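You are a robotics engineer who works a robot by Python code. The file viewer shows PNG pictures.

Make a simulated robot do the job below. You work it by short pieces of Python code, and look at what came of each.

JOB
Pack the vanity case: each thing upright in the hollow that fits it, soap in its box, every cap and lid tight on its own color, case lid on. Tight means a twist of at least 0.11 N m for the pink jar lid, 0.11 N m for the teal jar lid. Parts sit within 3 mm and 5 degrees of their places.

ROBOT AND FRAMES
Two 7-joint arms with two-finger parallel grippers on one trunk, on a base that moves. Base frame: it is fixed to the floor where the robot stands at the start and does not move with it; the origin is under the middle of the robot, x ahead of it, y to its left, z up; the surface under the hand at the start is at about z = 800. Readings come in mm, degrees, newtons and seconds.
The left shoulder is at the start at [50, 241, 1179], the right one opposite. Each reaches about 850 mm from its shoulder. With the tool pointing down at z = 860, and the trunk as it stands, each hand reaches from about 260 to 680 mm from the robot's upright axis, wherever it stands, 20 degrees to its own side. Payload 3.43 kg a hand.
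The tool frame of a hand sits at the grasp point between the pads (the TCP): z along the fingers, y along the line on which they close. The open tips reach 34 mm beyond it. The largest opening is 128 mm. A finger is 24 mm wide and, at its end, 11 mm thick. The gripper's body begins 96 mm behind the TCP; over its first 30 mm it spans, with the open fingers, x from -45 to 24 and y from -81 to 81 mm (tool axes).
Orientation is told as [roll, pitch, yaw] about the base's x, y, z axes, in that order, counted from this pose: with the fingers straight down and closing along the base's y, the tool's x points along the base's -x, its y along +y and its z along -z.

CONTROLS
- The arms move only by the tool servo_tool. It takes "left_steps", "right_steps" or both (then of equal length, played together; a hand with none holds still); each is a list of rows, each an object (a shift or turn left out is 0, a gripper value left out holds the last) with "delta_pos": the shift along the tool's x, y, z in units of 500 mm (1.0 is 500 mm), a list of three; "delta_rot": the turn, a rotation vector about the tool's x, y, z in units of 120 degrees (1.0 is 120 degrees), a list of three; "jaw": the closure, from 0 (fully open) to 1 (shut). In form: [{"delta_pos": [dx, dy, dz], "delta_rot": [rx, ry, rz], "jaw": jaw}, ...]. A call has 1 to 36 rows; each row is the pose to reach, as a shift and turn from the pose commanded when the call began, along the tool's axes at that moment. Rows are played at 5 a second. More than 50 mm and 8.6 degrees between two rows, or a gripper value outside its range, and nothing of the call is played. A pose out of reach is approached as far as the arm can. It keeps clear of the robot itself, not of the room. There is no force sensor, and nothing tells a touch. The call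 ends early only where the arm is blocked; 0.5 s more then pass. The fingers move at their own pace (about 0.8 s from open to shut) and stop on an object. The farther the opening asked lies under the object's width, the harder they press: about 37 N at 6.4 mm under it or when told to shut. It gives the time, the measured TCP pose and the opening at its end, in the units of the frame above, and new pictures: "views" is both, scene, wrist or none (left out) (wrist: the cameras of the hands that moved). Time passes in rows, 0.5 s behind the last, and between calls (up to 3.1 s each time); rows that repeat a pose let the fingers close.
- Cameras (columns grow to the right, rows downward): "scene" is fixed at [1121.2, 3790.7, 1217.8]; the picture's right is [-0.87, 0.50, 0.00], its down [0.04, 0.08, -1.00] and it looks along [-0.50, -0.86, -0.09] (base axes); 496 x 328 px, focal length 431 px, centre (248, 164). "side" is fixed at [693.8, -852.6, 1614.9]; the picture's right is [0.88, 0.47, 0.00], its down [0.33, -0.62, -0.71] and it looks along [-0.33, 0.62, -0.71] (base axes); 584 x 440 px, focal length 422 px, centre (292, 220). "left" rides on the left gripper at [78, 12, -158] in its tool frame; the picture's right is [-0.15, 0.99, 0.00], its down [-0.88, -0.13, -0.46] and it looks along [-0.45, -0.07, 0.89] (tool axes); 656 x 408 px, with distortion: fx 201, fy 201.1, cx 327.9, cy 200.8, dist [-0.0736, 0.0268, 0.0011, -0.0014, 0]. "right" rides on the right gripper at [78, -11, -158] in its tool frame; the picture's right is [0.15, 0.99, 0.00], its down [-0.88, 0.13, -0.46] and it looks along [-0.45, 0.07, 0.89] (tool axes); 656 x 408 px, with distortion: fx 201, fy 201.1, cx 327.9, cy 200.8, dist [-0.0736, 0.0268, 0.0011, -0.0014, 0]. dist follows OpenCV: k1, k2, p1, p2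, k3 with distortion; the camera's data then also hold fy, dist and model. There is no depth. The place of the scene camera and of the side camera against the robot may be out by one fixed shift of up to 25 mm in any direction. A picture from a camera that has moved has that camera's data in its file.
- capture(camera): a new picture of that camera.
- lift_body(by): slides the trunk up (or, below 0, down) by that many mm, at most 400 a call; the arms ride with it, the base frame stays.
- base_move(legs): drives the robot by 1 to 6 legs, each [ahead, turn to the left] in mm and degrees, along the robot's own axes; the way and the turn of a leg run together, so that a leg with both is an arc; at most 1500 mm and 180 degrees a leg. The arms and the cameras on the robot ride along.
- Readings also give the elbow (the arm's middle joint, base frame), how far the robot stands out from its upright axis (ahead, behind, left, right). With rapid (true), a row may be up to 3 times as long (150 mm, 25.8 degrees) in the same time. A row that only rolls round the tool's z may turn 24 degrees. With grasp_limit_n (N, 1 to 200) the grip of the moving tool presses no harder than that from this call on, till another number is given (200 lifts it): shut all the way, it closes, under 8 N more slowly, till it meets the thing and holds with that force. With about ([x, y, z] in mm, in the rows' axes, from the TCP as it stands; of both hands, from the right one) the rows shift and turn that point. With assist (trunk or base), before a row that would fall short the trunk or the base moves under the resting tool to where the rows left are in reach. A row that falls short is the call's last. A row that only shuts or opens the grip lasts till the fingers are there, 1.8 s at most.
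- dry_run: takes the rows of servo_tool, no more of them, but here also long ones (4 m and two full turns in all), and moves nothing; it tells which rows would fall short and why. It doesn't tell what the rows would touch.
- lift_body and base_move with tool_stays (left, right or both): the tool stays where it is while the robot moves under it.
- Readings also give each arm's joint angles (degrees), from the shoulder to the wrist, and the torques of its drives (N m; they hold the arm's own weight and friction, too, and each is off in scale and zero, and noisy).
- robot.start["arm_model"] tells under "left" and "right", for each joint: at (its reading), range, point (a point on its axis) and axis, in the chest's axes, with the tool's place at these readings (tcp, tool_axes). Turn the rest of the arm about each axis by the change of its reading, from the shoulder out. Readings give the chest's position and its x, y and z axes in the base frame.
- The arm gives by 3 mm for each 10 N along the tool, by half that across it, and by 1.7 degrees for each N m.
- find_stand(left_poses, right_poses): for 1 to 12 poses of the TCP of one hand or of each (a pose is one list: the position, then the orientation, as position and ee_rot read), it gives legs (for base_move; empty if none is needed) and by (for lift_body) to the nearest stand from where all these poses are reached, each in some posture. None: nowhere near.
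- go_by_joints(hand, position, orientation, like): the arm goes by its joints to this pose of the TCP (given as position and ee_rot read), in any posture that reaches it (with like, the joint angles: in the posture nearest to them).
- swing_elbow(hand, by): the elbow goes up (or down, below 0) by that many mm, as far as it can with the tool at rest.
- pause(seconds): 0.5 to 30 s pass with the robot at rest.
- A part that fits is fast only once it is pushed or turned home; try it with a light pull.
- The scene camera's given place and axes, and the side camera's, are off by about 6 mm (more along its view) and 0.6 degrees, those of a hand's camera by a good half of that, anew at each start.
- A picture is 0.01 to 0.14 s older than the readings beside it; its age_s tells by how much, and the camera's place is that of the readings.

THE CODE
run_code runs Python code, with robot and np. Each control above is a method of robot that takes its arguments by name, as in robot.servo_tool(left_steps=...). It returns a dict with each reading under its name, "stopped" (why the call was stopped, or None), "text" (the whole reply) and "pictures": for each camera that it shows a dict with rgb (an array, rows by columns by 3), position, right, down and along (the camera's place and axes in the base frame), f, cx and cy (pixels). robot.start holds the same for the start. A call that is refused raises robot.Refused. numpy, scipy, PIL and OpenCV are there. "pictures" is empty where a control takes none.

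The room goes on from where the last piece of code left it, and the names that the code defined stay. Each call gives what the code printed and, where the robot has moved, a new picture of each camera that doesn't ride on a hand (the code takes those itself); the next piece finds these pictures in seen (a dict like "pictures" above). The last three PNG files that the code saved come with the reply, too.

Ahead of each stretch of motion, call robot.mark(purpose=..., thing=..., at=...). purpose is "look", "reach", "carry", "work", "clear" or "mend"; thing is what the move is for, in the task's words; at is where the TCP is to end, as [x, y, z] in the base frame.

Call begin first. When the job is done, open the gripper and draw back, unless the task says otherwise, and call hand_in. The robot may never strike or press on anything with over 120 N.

Request:
begin()

```text
The code runs in /workdir/runs/start0.
time: 0.0
left_position: [430.3, 97.2, 1150.8]
left_ee_rot: [0.0, 0.0, 0.0]
left_gripper_width: 128.2
left_joint angles: [118.4, 26.2, -89.6, 90.9, -63.9, 102.1, -112.3]
left_joint torques: [12.28, 0.39, 5.65, -2.68, 0.07, -0.01, -0.07]
left_elbow: [301.5, 360.3, 1313.8]
right_position: [293.9, -228.8, 1048.4]
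right_ee_rot: [0.1, 0.0, 0.1]
right_gripper_width: 128.0
right_joint angles: [-18.4, 131.5, 35.2, 136.1, -54.4, 69.6, -120.9]
right_joint torques: [6.61, 3.9, 3.87, -3.6, 0.04, 0.08, 0.03]
right_elbow: [132.0, -465.3, 1375.7]
trunk travel left (down, up): [-350.0, 51.0]
robot x, y, heading: [-0.6, -1.4, 0.4]
stands out: [475.0, 280.0, 419.0, 536.0]
chest position: [-0.1, -0.1, 1178.3]
chest axes: [[1.0, 0.0, 0.0], [0.0, 1.0, 0.0], [0.0, 0.0, 1.0]]
at 0 s; pictures: scene, side
```

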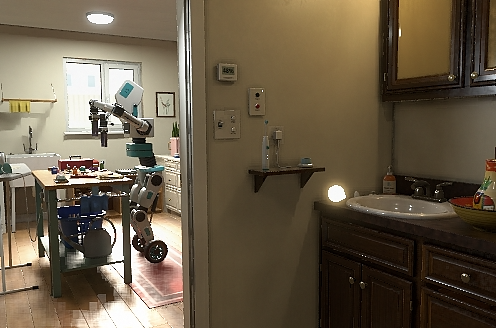

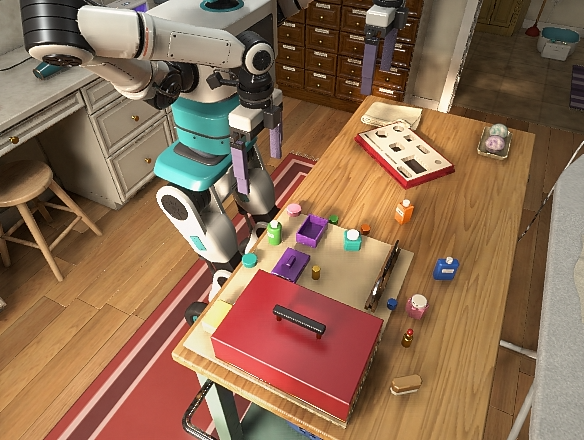

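```python
from PIL import Image
import cv2, os, json
print(os.getcwd())
print(robot.start.keys())
print(robot.start['arm_model'])
P={}
for c in ['side','left','right','scene']:
    r=robot.capture(c)
    P[c]=r['pictures'][c]
    print(c,{k:v for k,v in P[c].items() if k!='rgb'})
def save(rgb,name,s=1,box=None):
    im=Image.fromarray(np.asarray(rgb).astype(np.uint8))
    if box: im=im.crop(box)
    if s!=1: im=im.resize((int(im.width*s),int(im.height*s)),Image.LANCZOS)
    im.save(name)
save(P['side']['rgb'],'side.png',4,(160,80,540,440))
save(P['left']['rgb'],'left.png',2)
save(P['right']['rgb'],'right.png',2)
```

```text
/workdir/runs/start0
dict_keys(['stopped', 'text', 'time', 'left_position', 'left_ee_rot', 'left_gripper_width', 'left_joint angles', 'left_joint torques', 'left_elbow', 'right_position', 'right_ee_rot', 'right_gripper_width', 'right_joint angles', 'right_joint torques', 'right_elbow', 'trunk travel left (down, up)', 'robot x, y, heading', 'stands out', 'chest position', 'chest axes', 'pictures', 'arm_model'])
{'left': {'at': [118.42, 26.16, -89.55, 90.93, -63.89, 102.06, -112.27], 'range': [[-66.0, 170.0], [-23.0, 147.0], [-147.0, 147.0], [2.0, 144.0], [-164.0, 164.0], [-115.0, 115.0], [-172.0, 172.0]], 'point': [[50.0, 176.8, 0.0], [50.0, 241.2, 0.0], [123.4, 282.1, 39.7], [302.4, 359.8, 136.8], [353.9, 281.5, 165.5], [429.7, 97.0, 208.3], [429.7, 97.0, 153.3]], 'axis': [[0.0, -1.0, 0.0], [-0.4759, 0.0, 0.8795], [-0.7894, -0.4408, -0.4272], [0.4789, -0.007, -0.8778], [-0.3711, 0.9046, -0.2097], [0.9251, 0.3796, 0.0003], [-0.0006, 0.0006, 1.0]], 'slides': [False, False, False, False, False, False, False], 'tcp': [429.8, 96.8, -27.7], 'tool_axes': [[-1.0, -0.0007, -0.0006], [-0.0007, 1.0, -0.0006], [0.0006, -0.0006, -1.0]]}, 'right': {'at': [-18.36,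 131.46, 35.24, 136.09, -54.38, 69.64, -120.9], 'range': [[-66.0, 170.0], [-23.0, 147.0], [-147.0, 147.0], [2.0, 144.0], [-164.0, 164.0], [-115.0, 115.0], [-172.0, 172.0]], 'point': [[50.0, -176.7, 0.0], [50.0, -241.1, 0.0], [69.4, -310.8, 58.4], [132.9, -465.8, 197.9], [195.1, -393.4, 175.5], [293.5, -229.3, 104.9], [293.5, -229.2, 49.9]], 'axis': [[0.0, -1.0, 0.0], [-0.9491, 0.0, 0.3149], [0.2085, -0.7494, 0.6284], [-0.3549, 0.5408, 0.7626], [0.4819, 0.8048, -0.3464], [-0.8579, 0.5137, 0.0002], [0.0007, 0.0014, -1.0]], 'slides': [False, False, False, False, False, False, False], 'tcp': [293.6, -228.9, -131.1], 'tool_axes': [[-1.0, 0.0002, -0.0007], [0.0002, 1.0, 0.0014], [0.0007, 0.0014, -1.0]]}}
Traceback (most recent call last):
  File "code1", line 9, in <module>
    r=robot.capture(c)
TypeError: Robot.__getattr__.<locals>.call() takes 0 positional arguments but 1 was given
at 0 s; pictures: none, as the robot has not moved
```

```python
P={}
for c in ['side','left','right','scene']:
    r=robot.capture(camera=c)
    P[c]=r['pictures'][c]
    print(c,{k:v for k,v in P[c].items() if k!='rgb'})
def save(rgb,name,s=1,box=None):
    im=Image.fromarray(np.asarray(rgb).astype(np.uint8))
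    if box: im=im.crop(box)
    if s!=1: im=im.resize((int(im.width*s),int(im.height*s)),Image.LANCZOS)
    im.save(name)
save(P['side']['rgb'],'side.png',4,(160,80,540,440))
save(P['left']['rgb'],'left.png',2)
save(P['right']['rgb'],'right.png',2)
```

```text
side {'position': array([ 693.8, -852.6, 1614.9]), 'right': array([0.8836, 0.4683, 0.    ]), 'down': array([ 0.331 , -0.6246, -0.7073]), 'along': array([-0.3312,  0.625 , -0.7069]), 'f': 421.6, 'cx': 292.0, 'cy': 220.0, 'age_s': 0.044}
left {'position': array([ 352.8,  108.2, 1310.1]), 'right': array([ 1.456e-01,  9.893e-01, -2.000e-04]), 'down': array([ 0.8801, -0.1294,  0.4567]), 'along': array([ 0.4519, -0.0667, -0.8896]), 'f': 201.0, 'cx': 327.9, 'cy': 200.8, 'fy': 201.1, 'dist': array([-0.0736,  0.0268,  0.0011, -0.0014,  0.    ]), 'model': 'radial', 'age_s': 0.023}
right {'position': array([ 214.9, -238.7, 1206.8]), 'right': array([-0.1456,  0.9894,  0.0011]), 'down': array([0.8806, 0.129 , 0.456 ]), 'along': array([ 0.451 ,  0.0674, -0.8899]), 'f': 201.0, 'cx': 327.9, 'cy': 200.8, 'fy': 201.1, 'dist': array([-0.0736,  0.0268,  0.0011, -0.0014,  0.    ]), 'model': 'radial', 'age_s': 0.032}
scene {'position': array([1121.2, 3790.7, 1217.8]), 'right': array([-0.8667,  0.4988,  0.    ]), 'down': array([ 0.0445,  0.0773, -0.996 ]), 'along': array([-0.4968, -0.8633, -0.0892]), 'f': 430.9, 'cx': 248.0, 'cy': 164.0, 'age_s': 0.027}
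at 0 s; pictures: side.png, left.png, right.png
```

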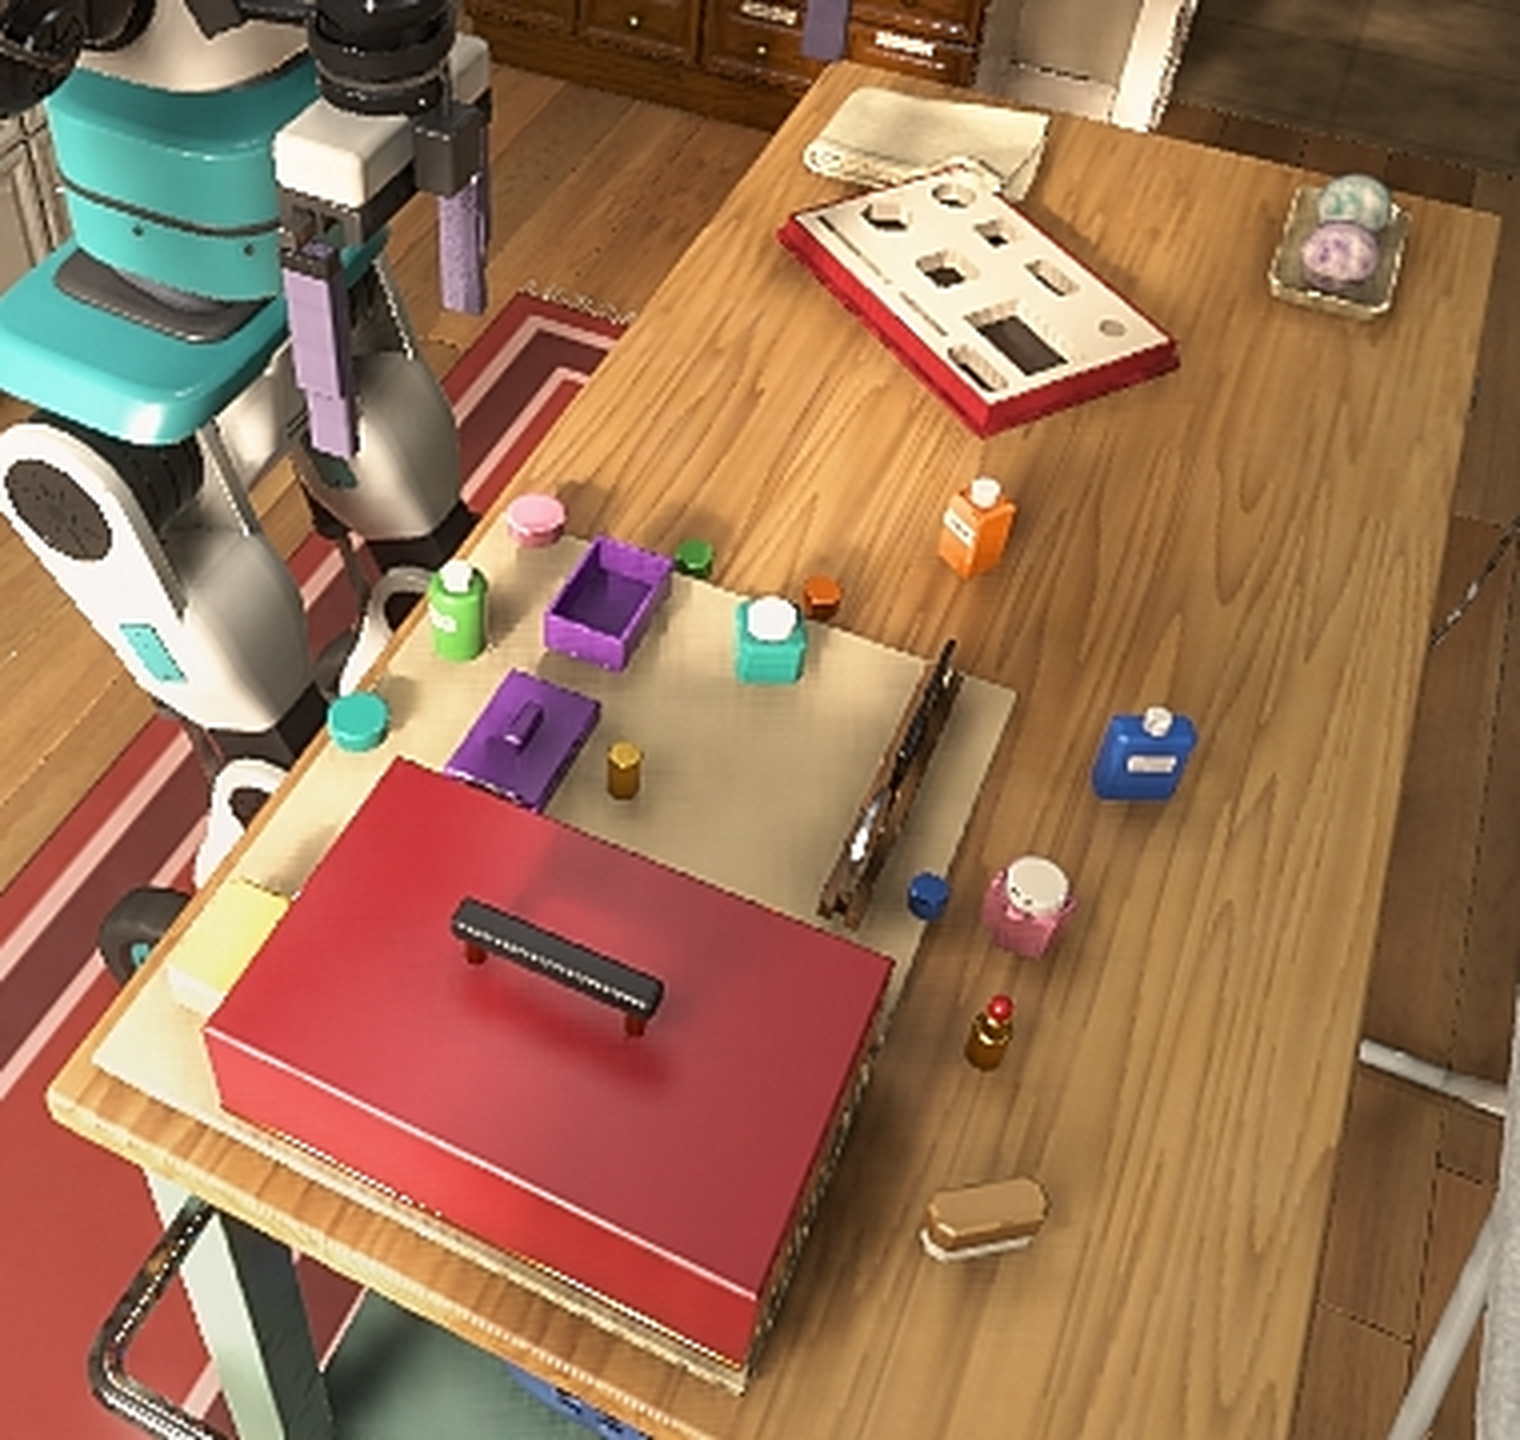

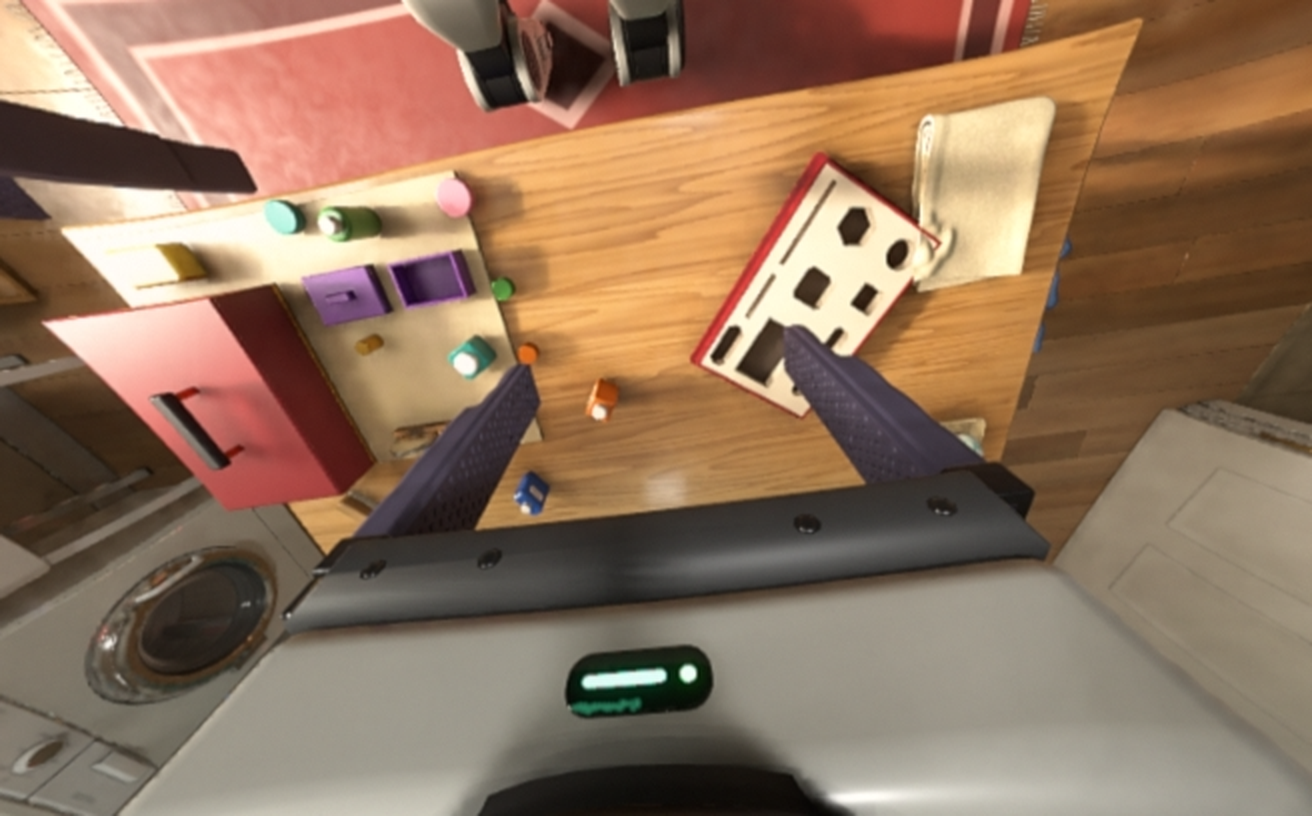

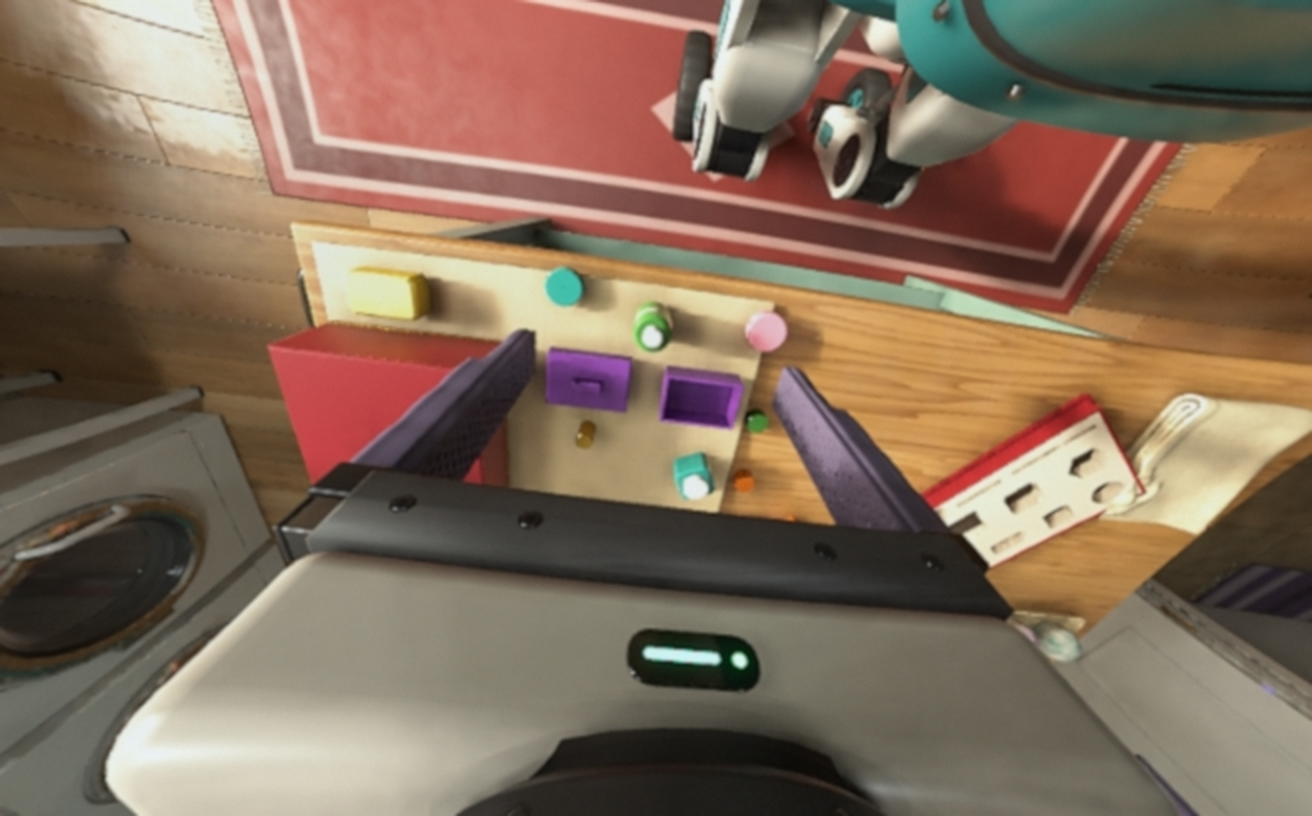

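```python
from scipy.spatial.transform import Rotation as Rot
from scipy.optimize import least_squares
from PIL import ImageDraw
def cap(c,n=4):
    ps=[robot.capture(camera=c)['pictures'][c] for i in range(n)]
    p=dict(ps[-1]); p['rgb']=np.mean([np.asarray(q['rgb'],float) for q in ps],0)
    return p
def Rc(p): return np.array([p['right'],p['down'],p['along']],float)
def proj(p,X):
    X=np.asarray(X,float); sh=X.shape[:-1]; X=X.reshape(-1,3)
    c=(X-np.asarray(p['position']))@Rc(p).T
    x=c[:,0]/c[:,2]; y=c[:,1]/c[:,2]
    if 'dist' in p:
        k1,k2,p1,p2,k3=p['dist']; r2=x*x+y*y
        f=1+k1*r2+k2*r2*r2+k3*r2**3
        x,y=x*f+2*p1*x*y+p2*(r2+2*x*x), y*f+p1*(r2+2*y*y)+2*p2*x*y
    uv=np.stack([p['f']*x+p['cx'],p.get('fy',p['f'])*y+p['cy']],-1)
    uv[c[:,2]<=1]=-1e4
    return uv.reshape(*sh,2)
def ray(p,uv):
    uv=np.asarray(uv,float)
    xd=(uv[0]-p['cx'])/p['f']; yd=(uv[1]-p['cy'])/p.get('fy',p['f'])
    x,y=xd,yd
    if 'dist' in p:
        k1,k2,p1,p2,k3=p['dist']
        for i in range(40):
            r2=x*x+y*y; f=1+k1*r2+k2*r2*r2+k3*r2**3
            x,y=(xd-2*p1*x*y-p2*(r2+2*x*x))/f,(yd-p1*(r2+2*y*y)-2*p2*x*y)/f
    d=Rc(p).T@np.array([x,y,1.]); return d/np.linalg.norm(d)
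def onz(p,uv,z):
    d=ray(p,uv); o=np.asarray(p['position'],float); return o+d*(z-o[2])/d[2]
def tri(obs):
    A=np.zeros((3,3)); b=np.zeros(3)
    for p,uv in obs:
        d=ray(p,uv); M=np.eye(3)-np.outer(d,d); A+=M; b+=M@np.asarray(p['position'],float)
    X=np.linalg.solve(A,b)
    return X,[np.round(proj(p,X)-np.array(uv),1) for p,uv in obs]
def ortho(p,z,x0,x1,y0,y1,s=2,name=None,grid=50):
    # picture: up = +x, left = +y
    W=int((y1-y0)*s);H=int((x1-x0)*s)
    yy=y1-(np.arange(W)+.5)/s; xx=x1-(np.arange(H)+.5)/s
    X=np.stack([np.repeat(xx[:,None],W,1),np.repeat(yy[None],H,0),np.full((H,W),z)],-1)
    uv=proj(p,X).astype(np.float32)
    im=cv2.remap(np.asarray(p['rgb'],np.float32),uv[...,0],uv[...,1],cv2.INTER_CUBIC)
    im=Image.fromarray(np.clip(im,0,255).astype(np.uint8))
    if grid:
        d=ImageDraw.Draw(im)
        for x in np.arange(np.ceil(x0/grid)*grid,x1,grid):
            v=(x1-x)*s; d.text((2,v-5),str(int(x)),fill=(0,0,255))
            for y in np.arange(np.ceil(y0/grid)*grid,y1,grid):
                u=(y1-y)*s; d.line([u-3,v,u+3,v],fill=(0,200,255)); d.line([u,v-3,u,v+3],fill=(0,200,255))
        for y in np.arange(np.ceil(y0/grid)*grid,y1,grid):
            d.text(((y1-y)*s-10,2),str(int(y)),fill=(0,0,255))
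    if name: im.save(name)
    return im
def zoom(p,box,s,name=None,step=10,pts=None,polys=None,gamma=1):
    x0,y0,x1,y1=box
    W=int((x1-x0)*s);H=int((y1-y0)*s)
    u=(x0+(np.arange(W))/s).astype(np.float32); v=(y0+(np.arange(H))/s).astype(np.float32)
    im=cv2.remap(np.asarray(p['rgb'],np.float32),np.repeat(u[None],H,0),np.repeat(v[:,None],W,1),cv2.INTER_CUBIC)
    im=255*(np.clip(im,0,255)/255)**gamma
    im=Image.fromarray(im.astype(np.uint8)); d=ImageDraw.Draw(im)
    if step:
        for a in range(int(np.ceil(x0/step)*step),int(x1),step):
            d.line([(a-x0)*s,0,(a-x0)*s,6],fill=(0,255,255)); d.text(((a-x0)*s+2,6),str(a),fill=(0,255,255))
        for a in range(int(np.ceil(y0/step)*step),int(y1),step):
            d.line([0,(a-y0)*s,6,(a-y0)*s],fill=(0,255,255)); d.text((8,(a-y0)*s-5),str(a),fill=(0,255,255))
    if polys:
        for pl in polys:
            q=(proj(p,np.asarray(pl,float))-[x0,y0])*s
            d.line([tuple(a) for a in q],fill=(0,255,0),width=1)
    if pts is not None:
        for X in pts:
            q=(proj(p,X)-[x0,y0])*s; d.line([q[0]-5,q[1],q[0]+5,q[1]],fill=(255,0,255)); d.line([q[0],q[1]-5,q[0],q[1]+5],fill=(255,0,255))
    if name: im.save(name)
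    return im
S0=cap('side',8);L0=cap('left',8);R0=cap('right',8)
print(np.std(np.asarray(P['left']['rgb'],float)-L0['rgb']))
zoom(S0,(345,110,465,200),12,'a.png')
zoom(L0,(335,65,485,220),8,'b.png')
zoom(S0,(340,190,470,360),8,'c.png')
```

```text
3.310180677949638
at 0 s; pictures: a.png, b.png, c.png
```

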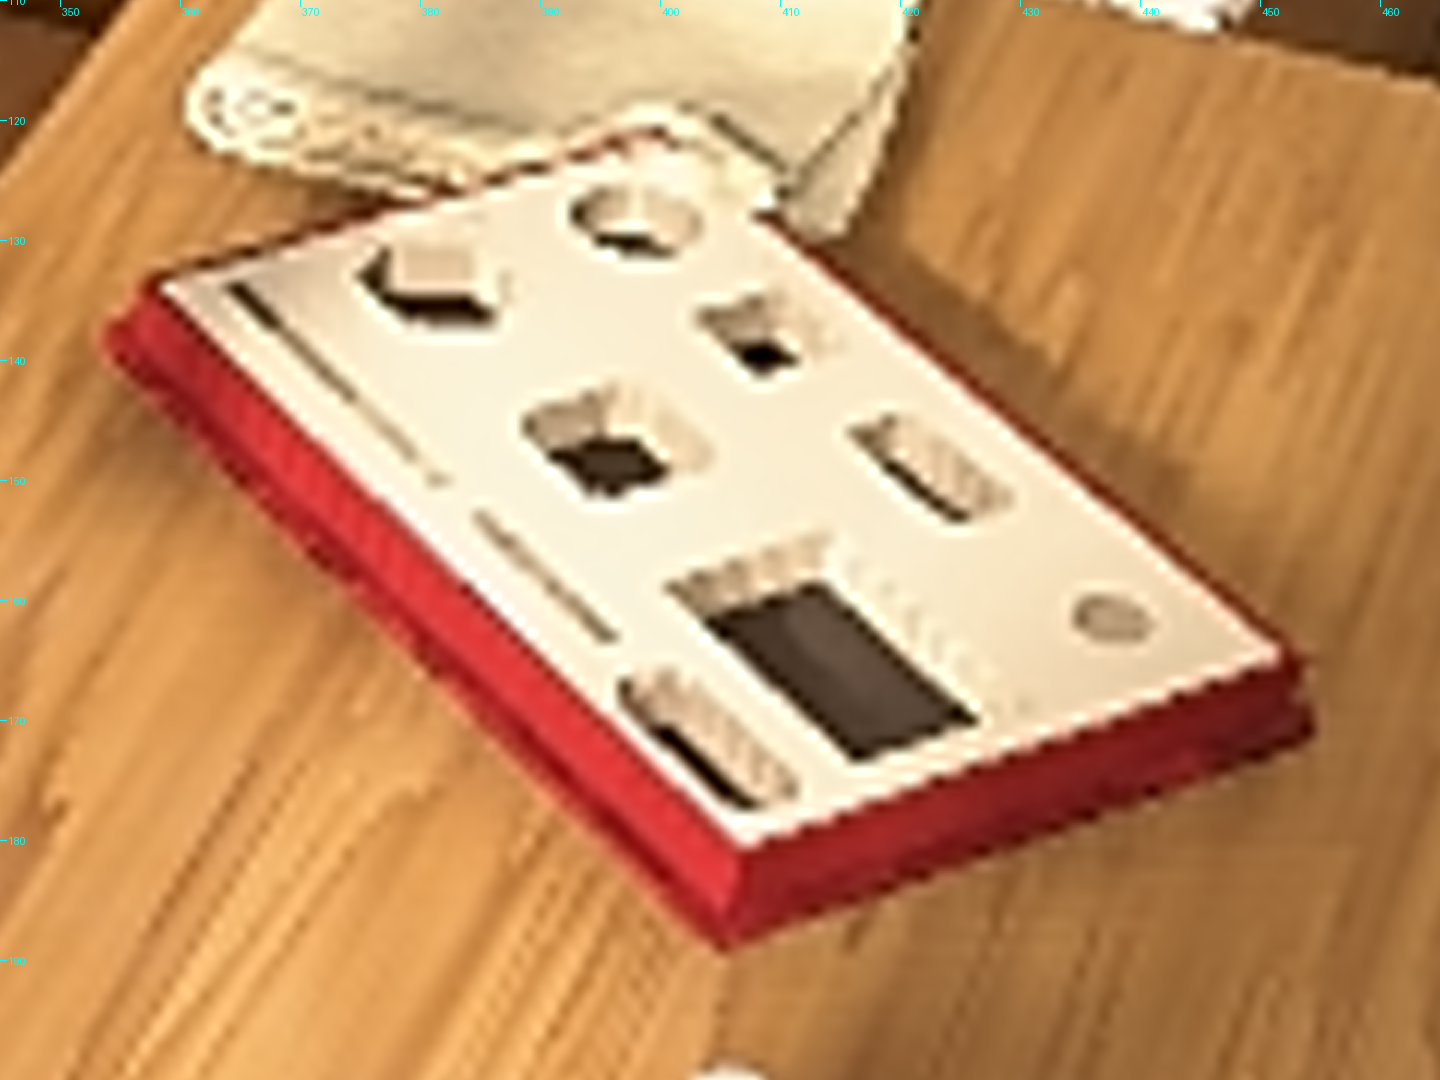

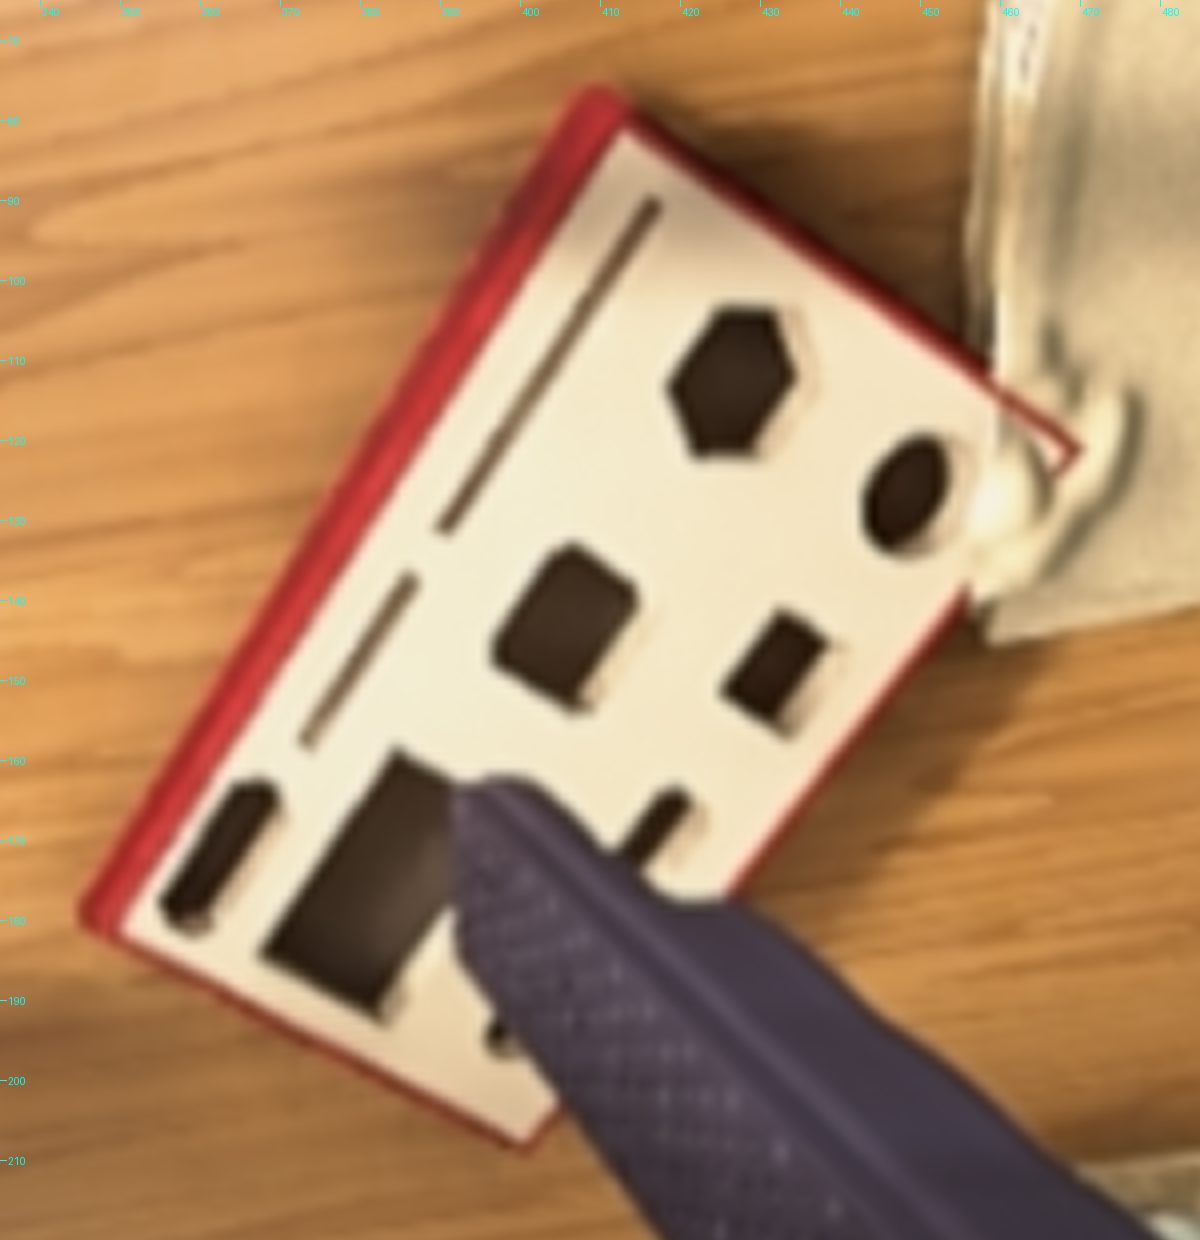

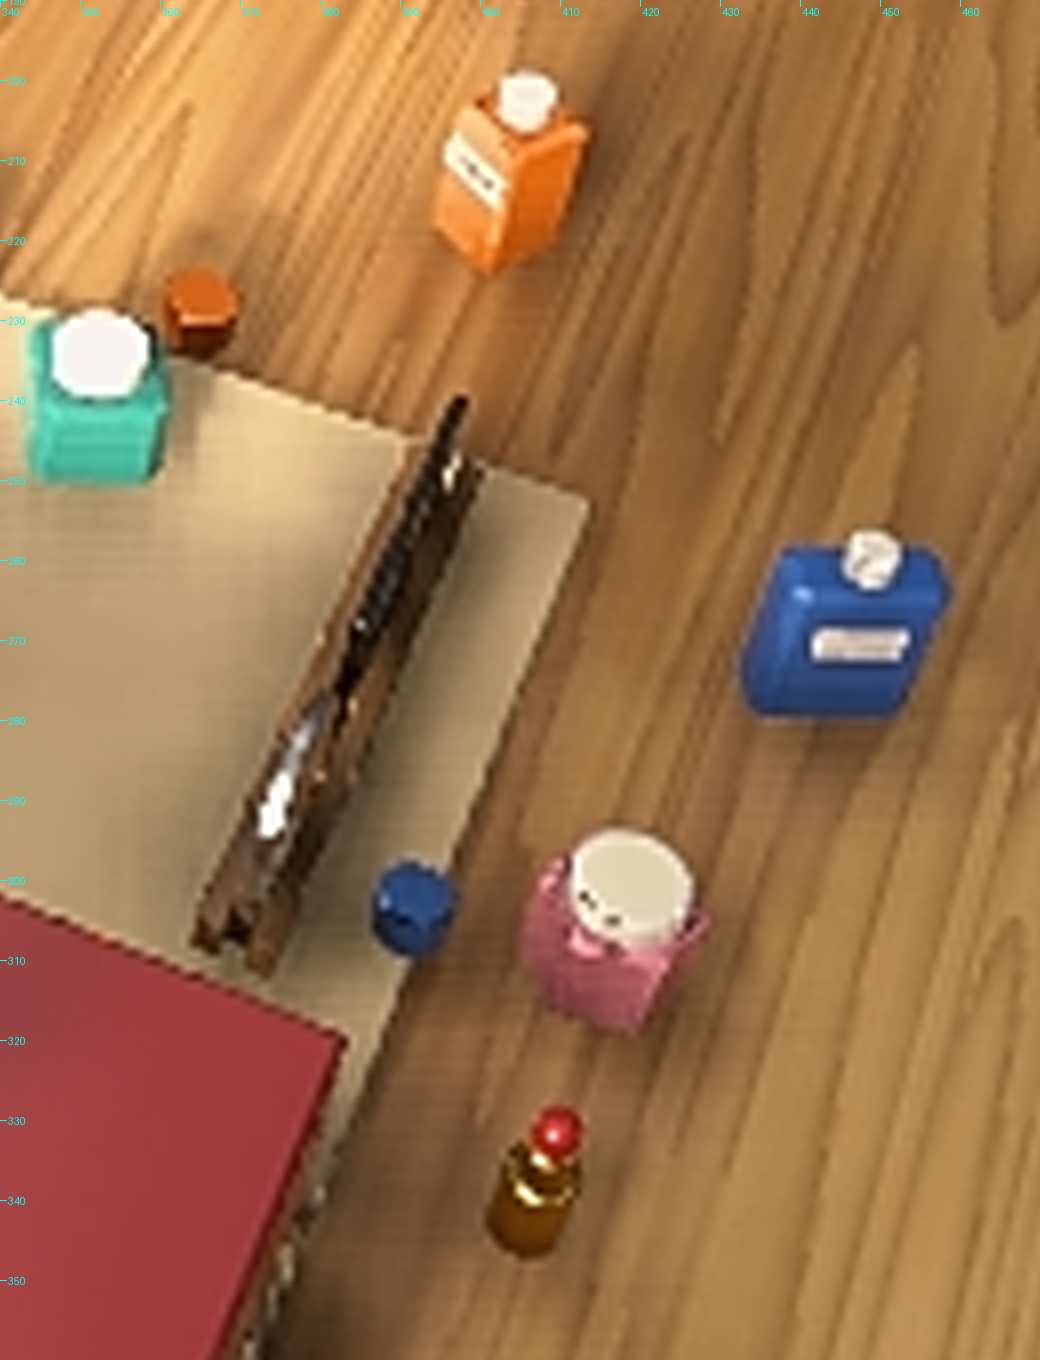

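```python
zoom(S0,(230,190,370,300),10,'a.png')
zoom(R0,(260,120,410,270),9,'b.png')
zoom(L0,(120,70,320,270),7,'c.png')
```

```text
at 0 s; pictures: a.png, b.png, c.png
```

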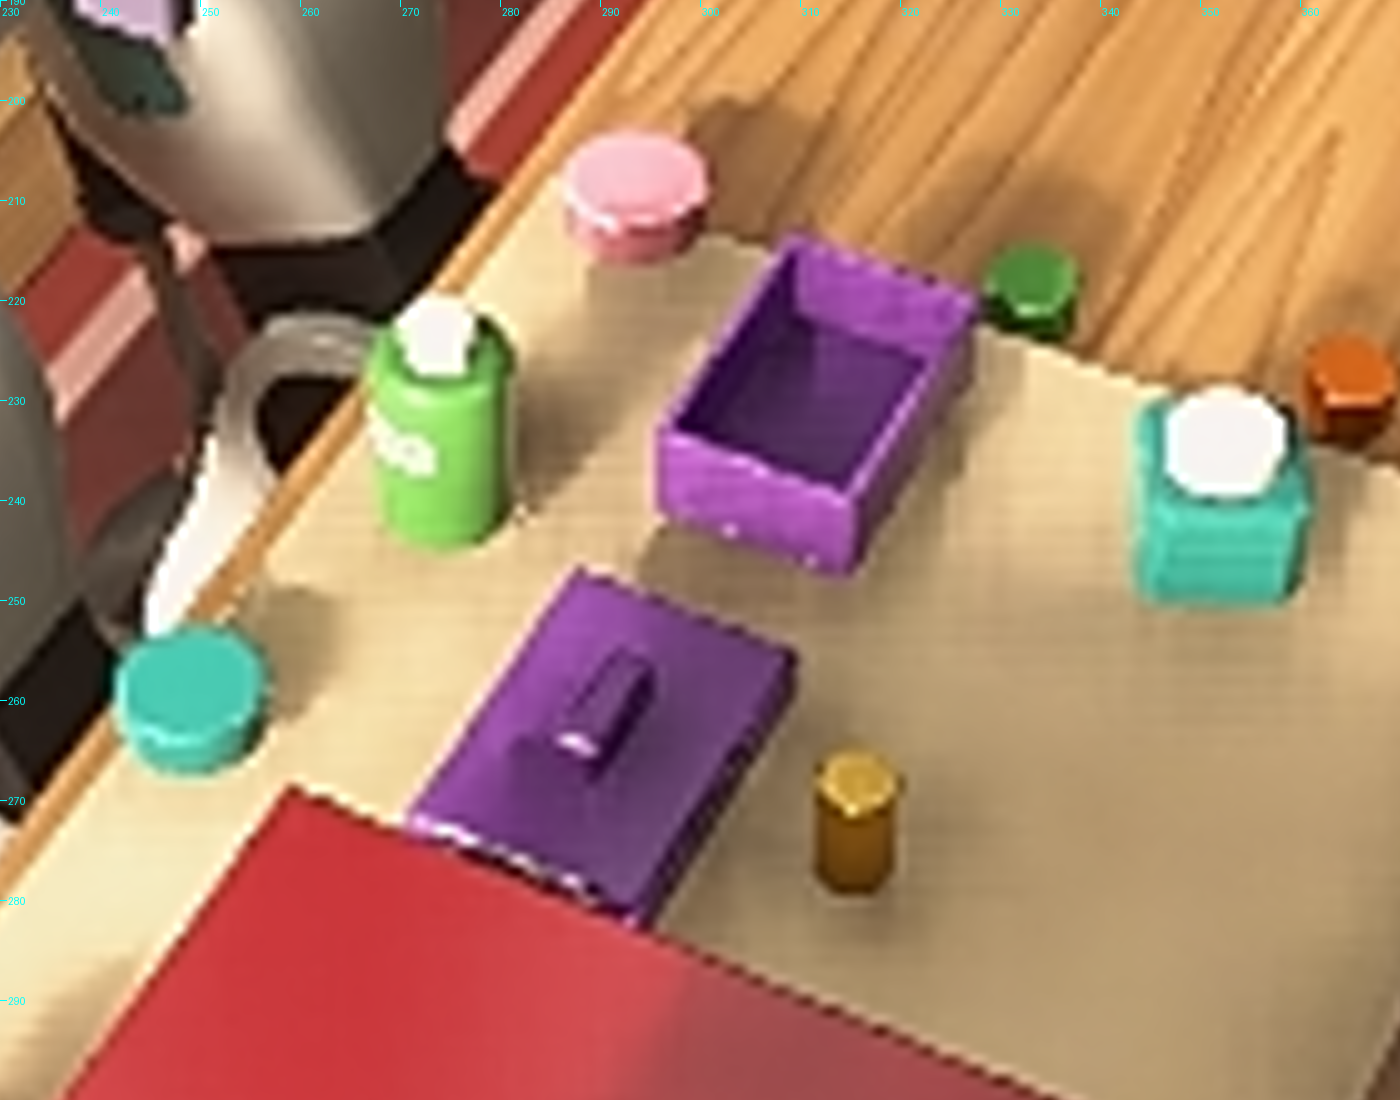

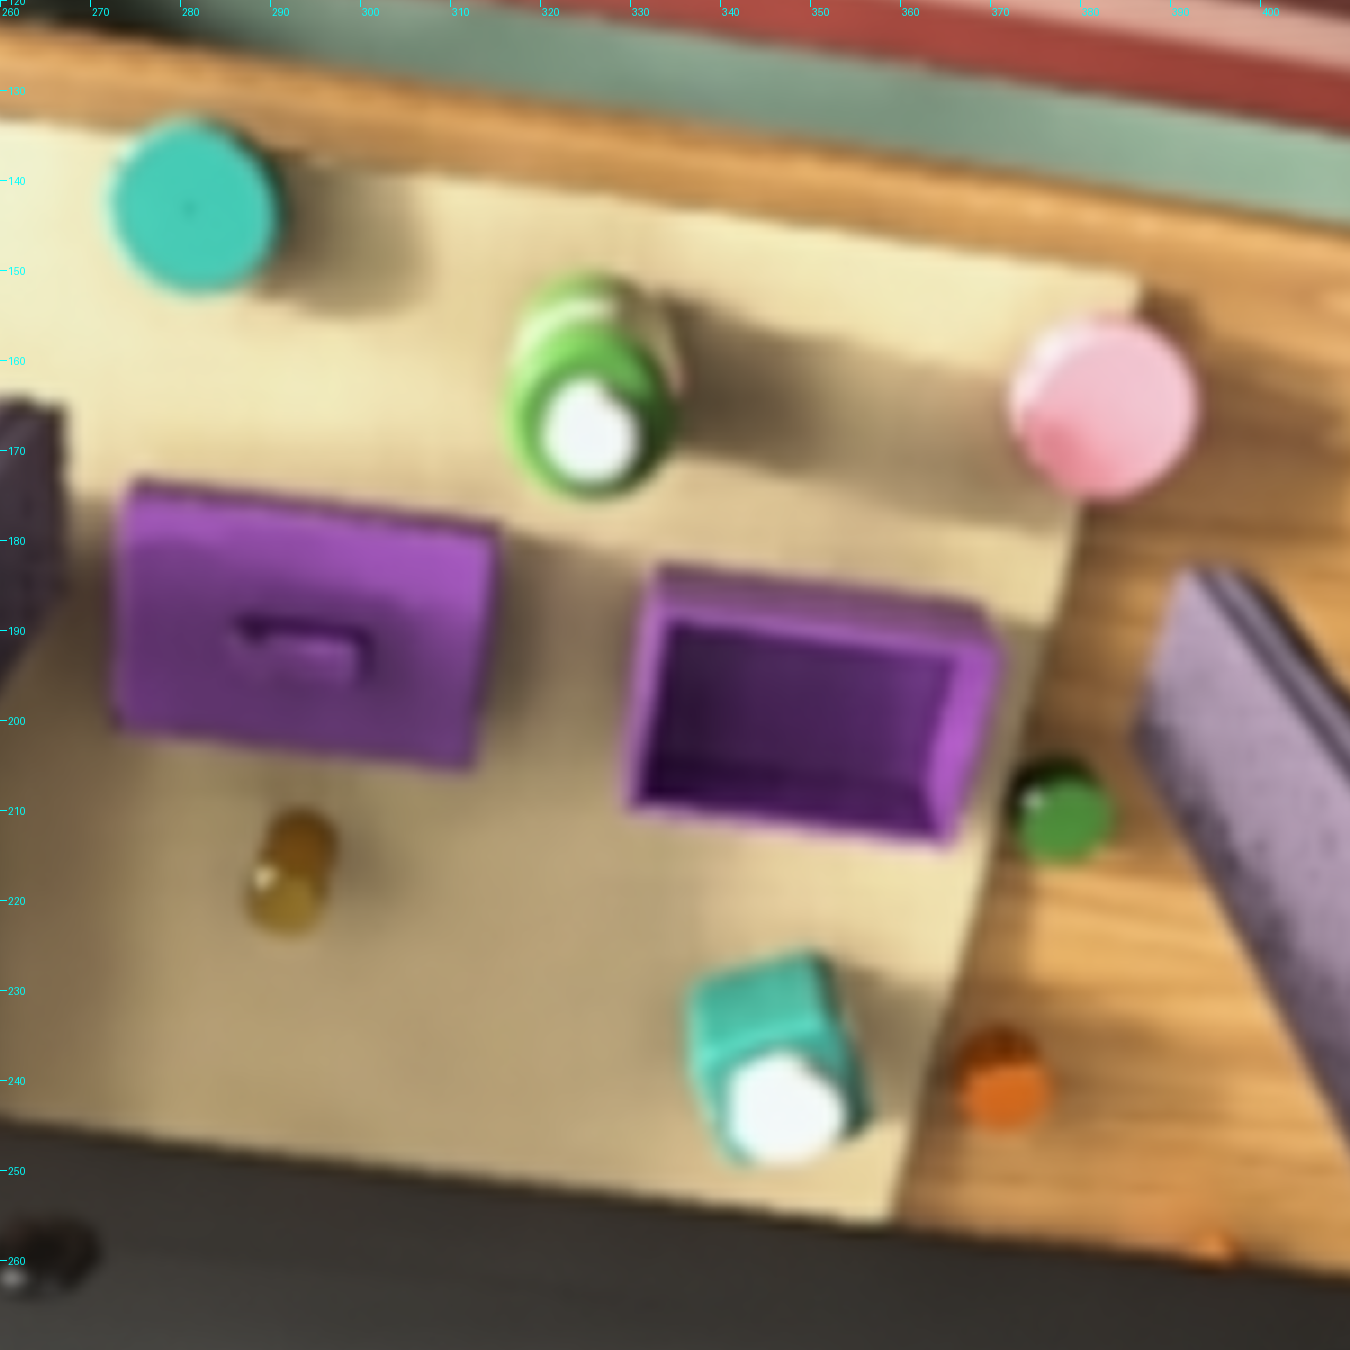

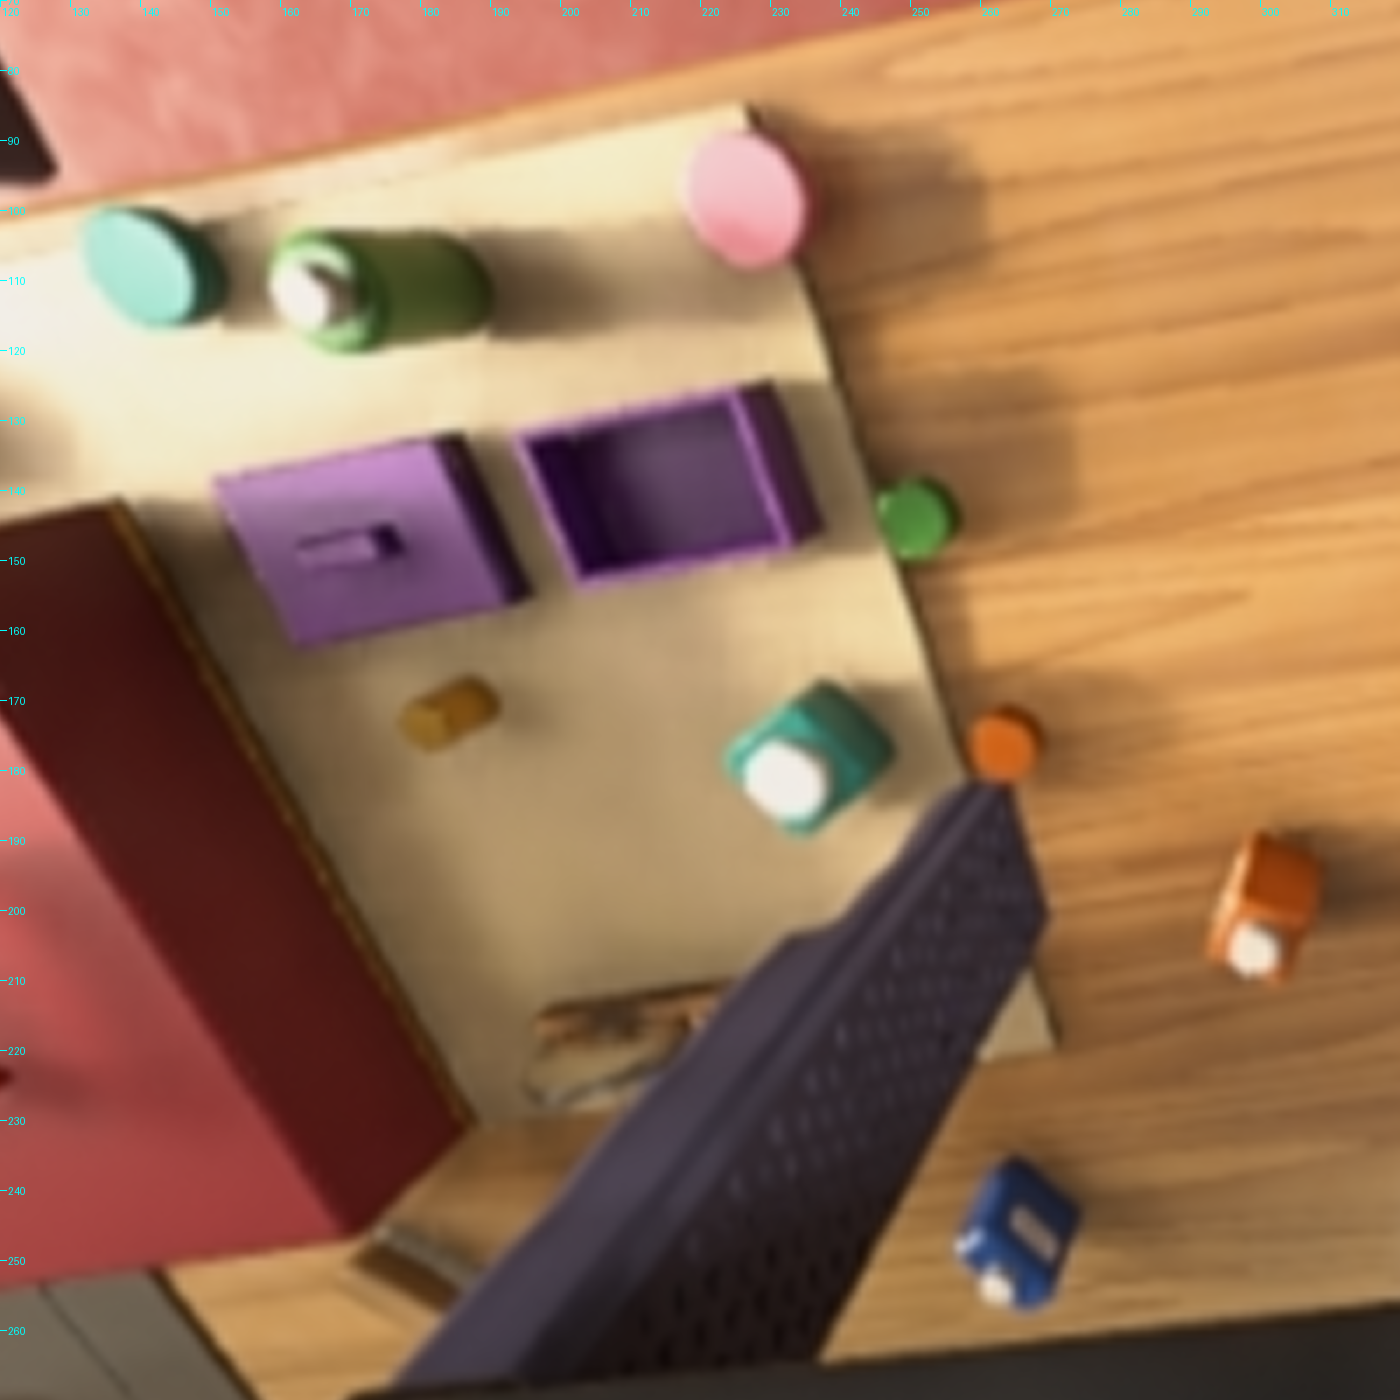

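```python
obs0={
'teal_lid':{'S':(249.0,258.0),'R':(281.1,143.1),'L':(140,108.3)},
'pink_lid':{'S':(293.7,207.5),'R':(383.3,165.6),'L':(226.4,98.6)},
'green_cap':{'S':(333.2,217.5),'R':(378.3,211.1),'L':(250.3,144.6)},
'orange_cap':{'S':(365,227.1),'R':(371.7,241.7),'L':(263.1,176.9)},
'lip_cap':{'S':(315.7,268.0),'R':(291.7,220.3),'L':(180.3,173.9)},
'teal_neck':{'S':(352.6,233.6),'R':(347.2,243.7),'L':(231.9,181.9)},
'green_neck':{'S':(273.6,222.0),'R':(325.4,168.6),'L':(162.9,111.9)},
'box--':{'S':(296,232.8),'R':(332.8,187.2),'L':(193.1,131.9)},
'box+-':{'S':(315.3,238.8),'R':(329.4,210),'L':(202.6,154)},
'box++':{'S':(328,219.7),'R':(365.9,214.4),'L':(232.9,148.1)},
'box-+':{'S':(309.5,213.3),'R':(371.1,191.7),'L':(225.4,125.4)},
'lid-+':{'S':(288,246.7),'R':(315.2,180),'L':(182.4,132.6)},
'lid++':{'S':(309.5,254.8),'R':(312.4,205.8),'L':(191.9,156.4)},
'lid--':{'S':(270.5,272),'R':(274.2,175.2),'L':(150.4,138.9)},
'lid+-':{'S':(293.5,282.2),'R':(272.4,200.9),'L':(162.1,162.6)},
'mat++':{'S':(413.4,252.5),'L':(271.4,220)},
'mat-+':{'R':(386.7,150.8),'L':(226.7,84.6)},
'orange_neck':{'S':(405.9,201.6),'L':(299,205.7)},
'blue_neck':{'S':(449.1,259),'L':(262.1,254)},
'trayA':{'S':(358.3,134),'L':(413,81.2)},
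'trayB':{'S':(407.1,180.7),'L':(349.7,181.2)},
'trayC':{'S':(451.9,164.6),'L':(400.5,207.9)},
'trayD':{'S':(399.2,121.3),'L':(468.5,121.5)},
}
def adj(p,d):
    q=dict(p); R=Rc(p); u,s,vt=np.linalg.svd(R); R=u@vt
    R2=Rot.from_rotvec(np.radians(d[3:6])).as_matrix()@R
    q['right'],q['down'],q['along']=R2; q['position']=np.asarray(p['position'])+R.T@d[:3]
    return q
C={'S':S0,'R':R0,'L':L0}
names=list(obs0)
X0=np.array([tri([(C[c],uv) for c,uv in obs0[n].items()])[0] for n in names])
def res(x):
    cs={c:adj(C[c],x[6*i:6*i+6]) for i,c in enumerate('SRL')}
    X=x[18:].reshape(-1,3); r=[]
    for n,Xn in zip(names,X):
        for c,uv in obs0[n].items(): r+=list((proj(cs[c],Xn)-uv)/0.35)
    r+=list(x[:3]/15)+list(x[3:6]/0.5)
    for i in (1,2): r+=list(x[6*i:6*i+3]/2.5)+list(x[6*i+3:6*i+6]/0.3)
    return np.array(r)
sol=least_squares(res,np.r_[np.zeros(18),X0.ravel()],loss='soft_l1')
print(sol.x[:18].reshape(3,6).round(2), np.std(sol.fun))
for n,X in zip(names,sol.x[18:].reshape(-1,3)): print(n,X.round(1))
Sa,Ra,La=[adj(C[c],sol.x[6*i:6*i+6]) for i,c in enumerate('SRL')]
ortho(Sa,800,200,850,-750,600,1.1,'a.png')
ortho(La,828,300,650,130,500,3,'b.png')
zoom(S0,(165,255,440,440),5,'c.png')
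```

```text
[[ 1.880e+00  9.110e+00  1.396e+01 -0.000e+00 -3.700e-01 -7.000e-02]
 [-5.600e-01  8.000e-02 -3.160e+00  1.000e-02  9.000e-02  1.500e-01]
 [ 7.200e-01 -1.100e-01  1.980e+00  0.000e+00 -2.600e-01 -6.000e-02]] 0.49724610561106625
teal_lid [ 302.6 -317.8  817.4]
pink_lid [ 316.6 -111.4  818.5]
green_cap [424.4 -91.6 812.7]
orange_cap [511.6 -84.7 812.3]
lip_cap [ 462.9 -283.7  835.6]
teal_neck [ 500.6 -152.6  846.2]
green_neck [ 322.6 -228.2  870.6]
box-- [ 371.7 -206.1  835.1]
box+- [ 423.9 -204.2  837.1]
box++ [ 423.1 -125.9  835.8]
box-+ [ 370.5 -126.4  833.7]
lid-+ [ 368.9 -243.4  818.7]
lid++ [ 427.7 -243.3  821.5]
lid-- [ 369.9 -329.9  818. ]
lid+- [ 430.5 -331.5  818.2]
mat++ [ 647.6 -102.4  803.7]
mat-+ [ 288.7 -107.7  803.4]
orange_neck [584.    3.3 861.7]
blue_neck [ 727.2 -138.1  860.7]
trayA [342.4 298.2 820.4]
trayB [554.1 139.4 820.2]
trayC [652.3 272.7 823.2]
trayD [441.  429.8 825.1]
at 0 s; pictures: a.png, b.png, c.png
```

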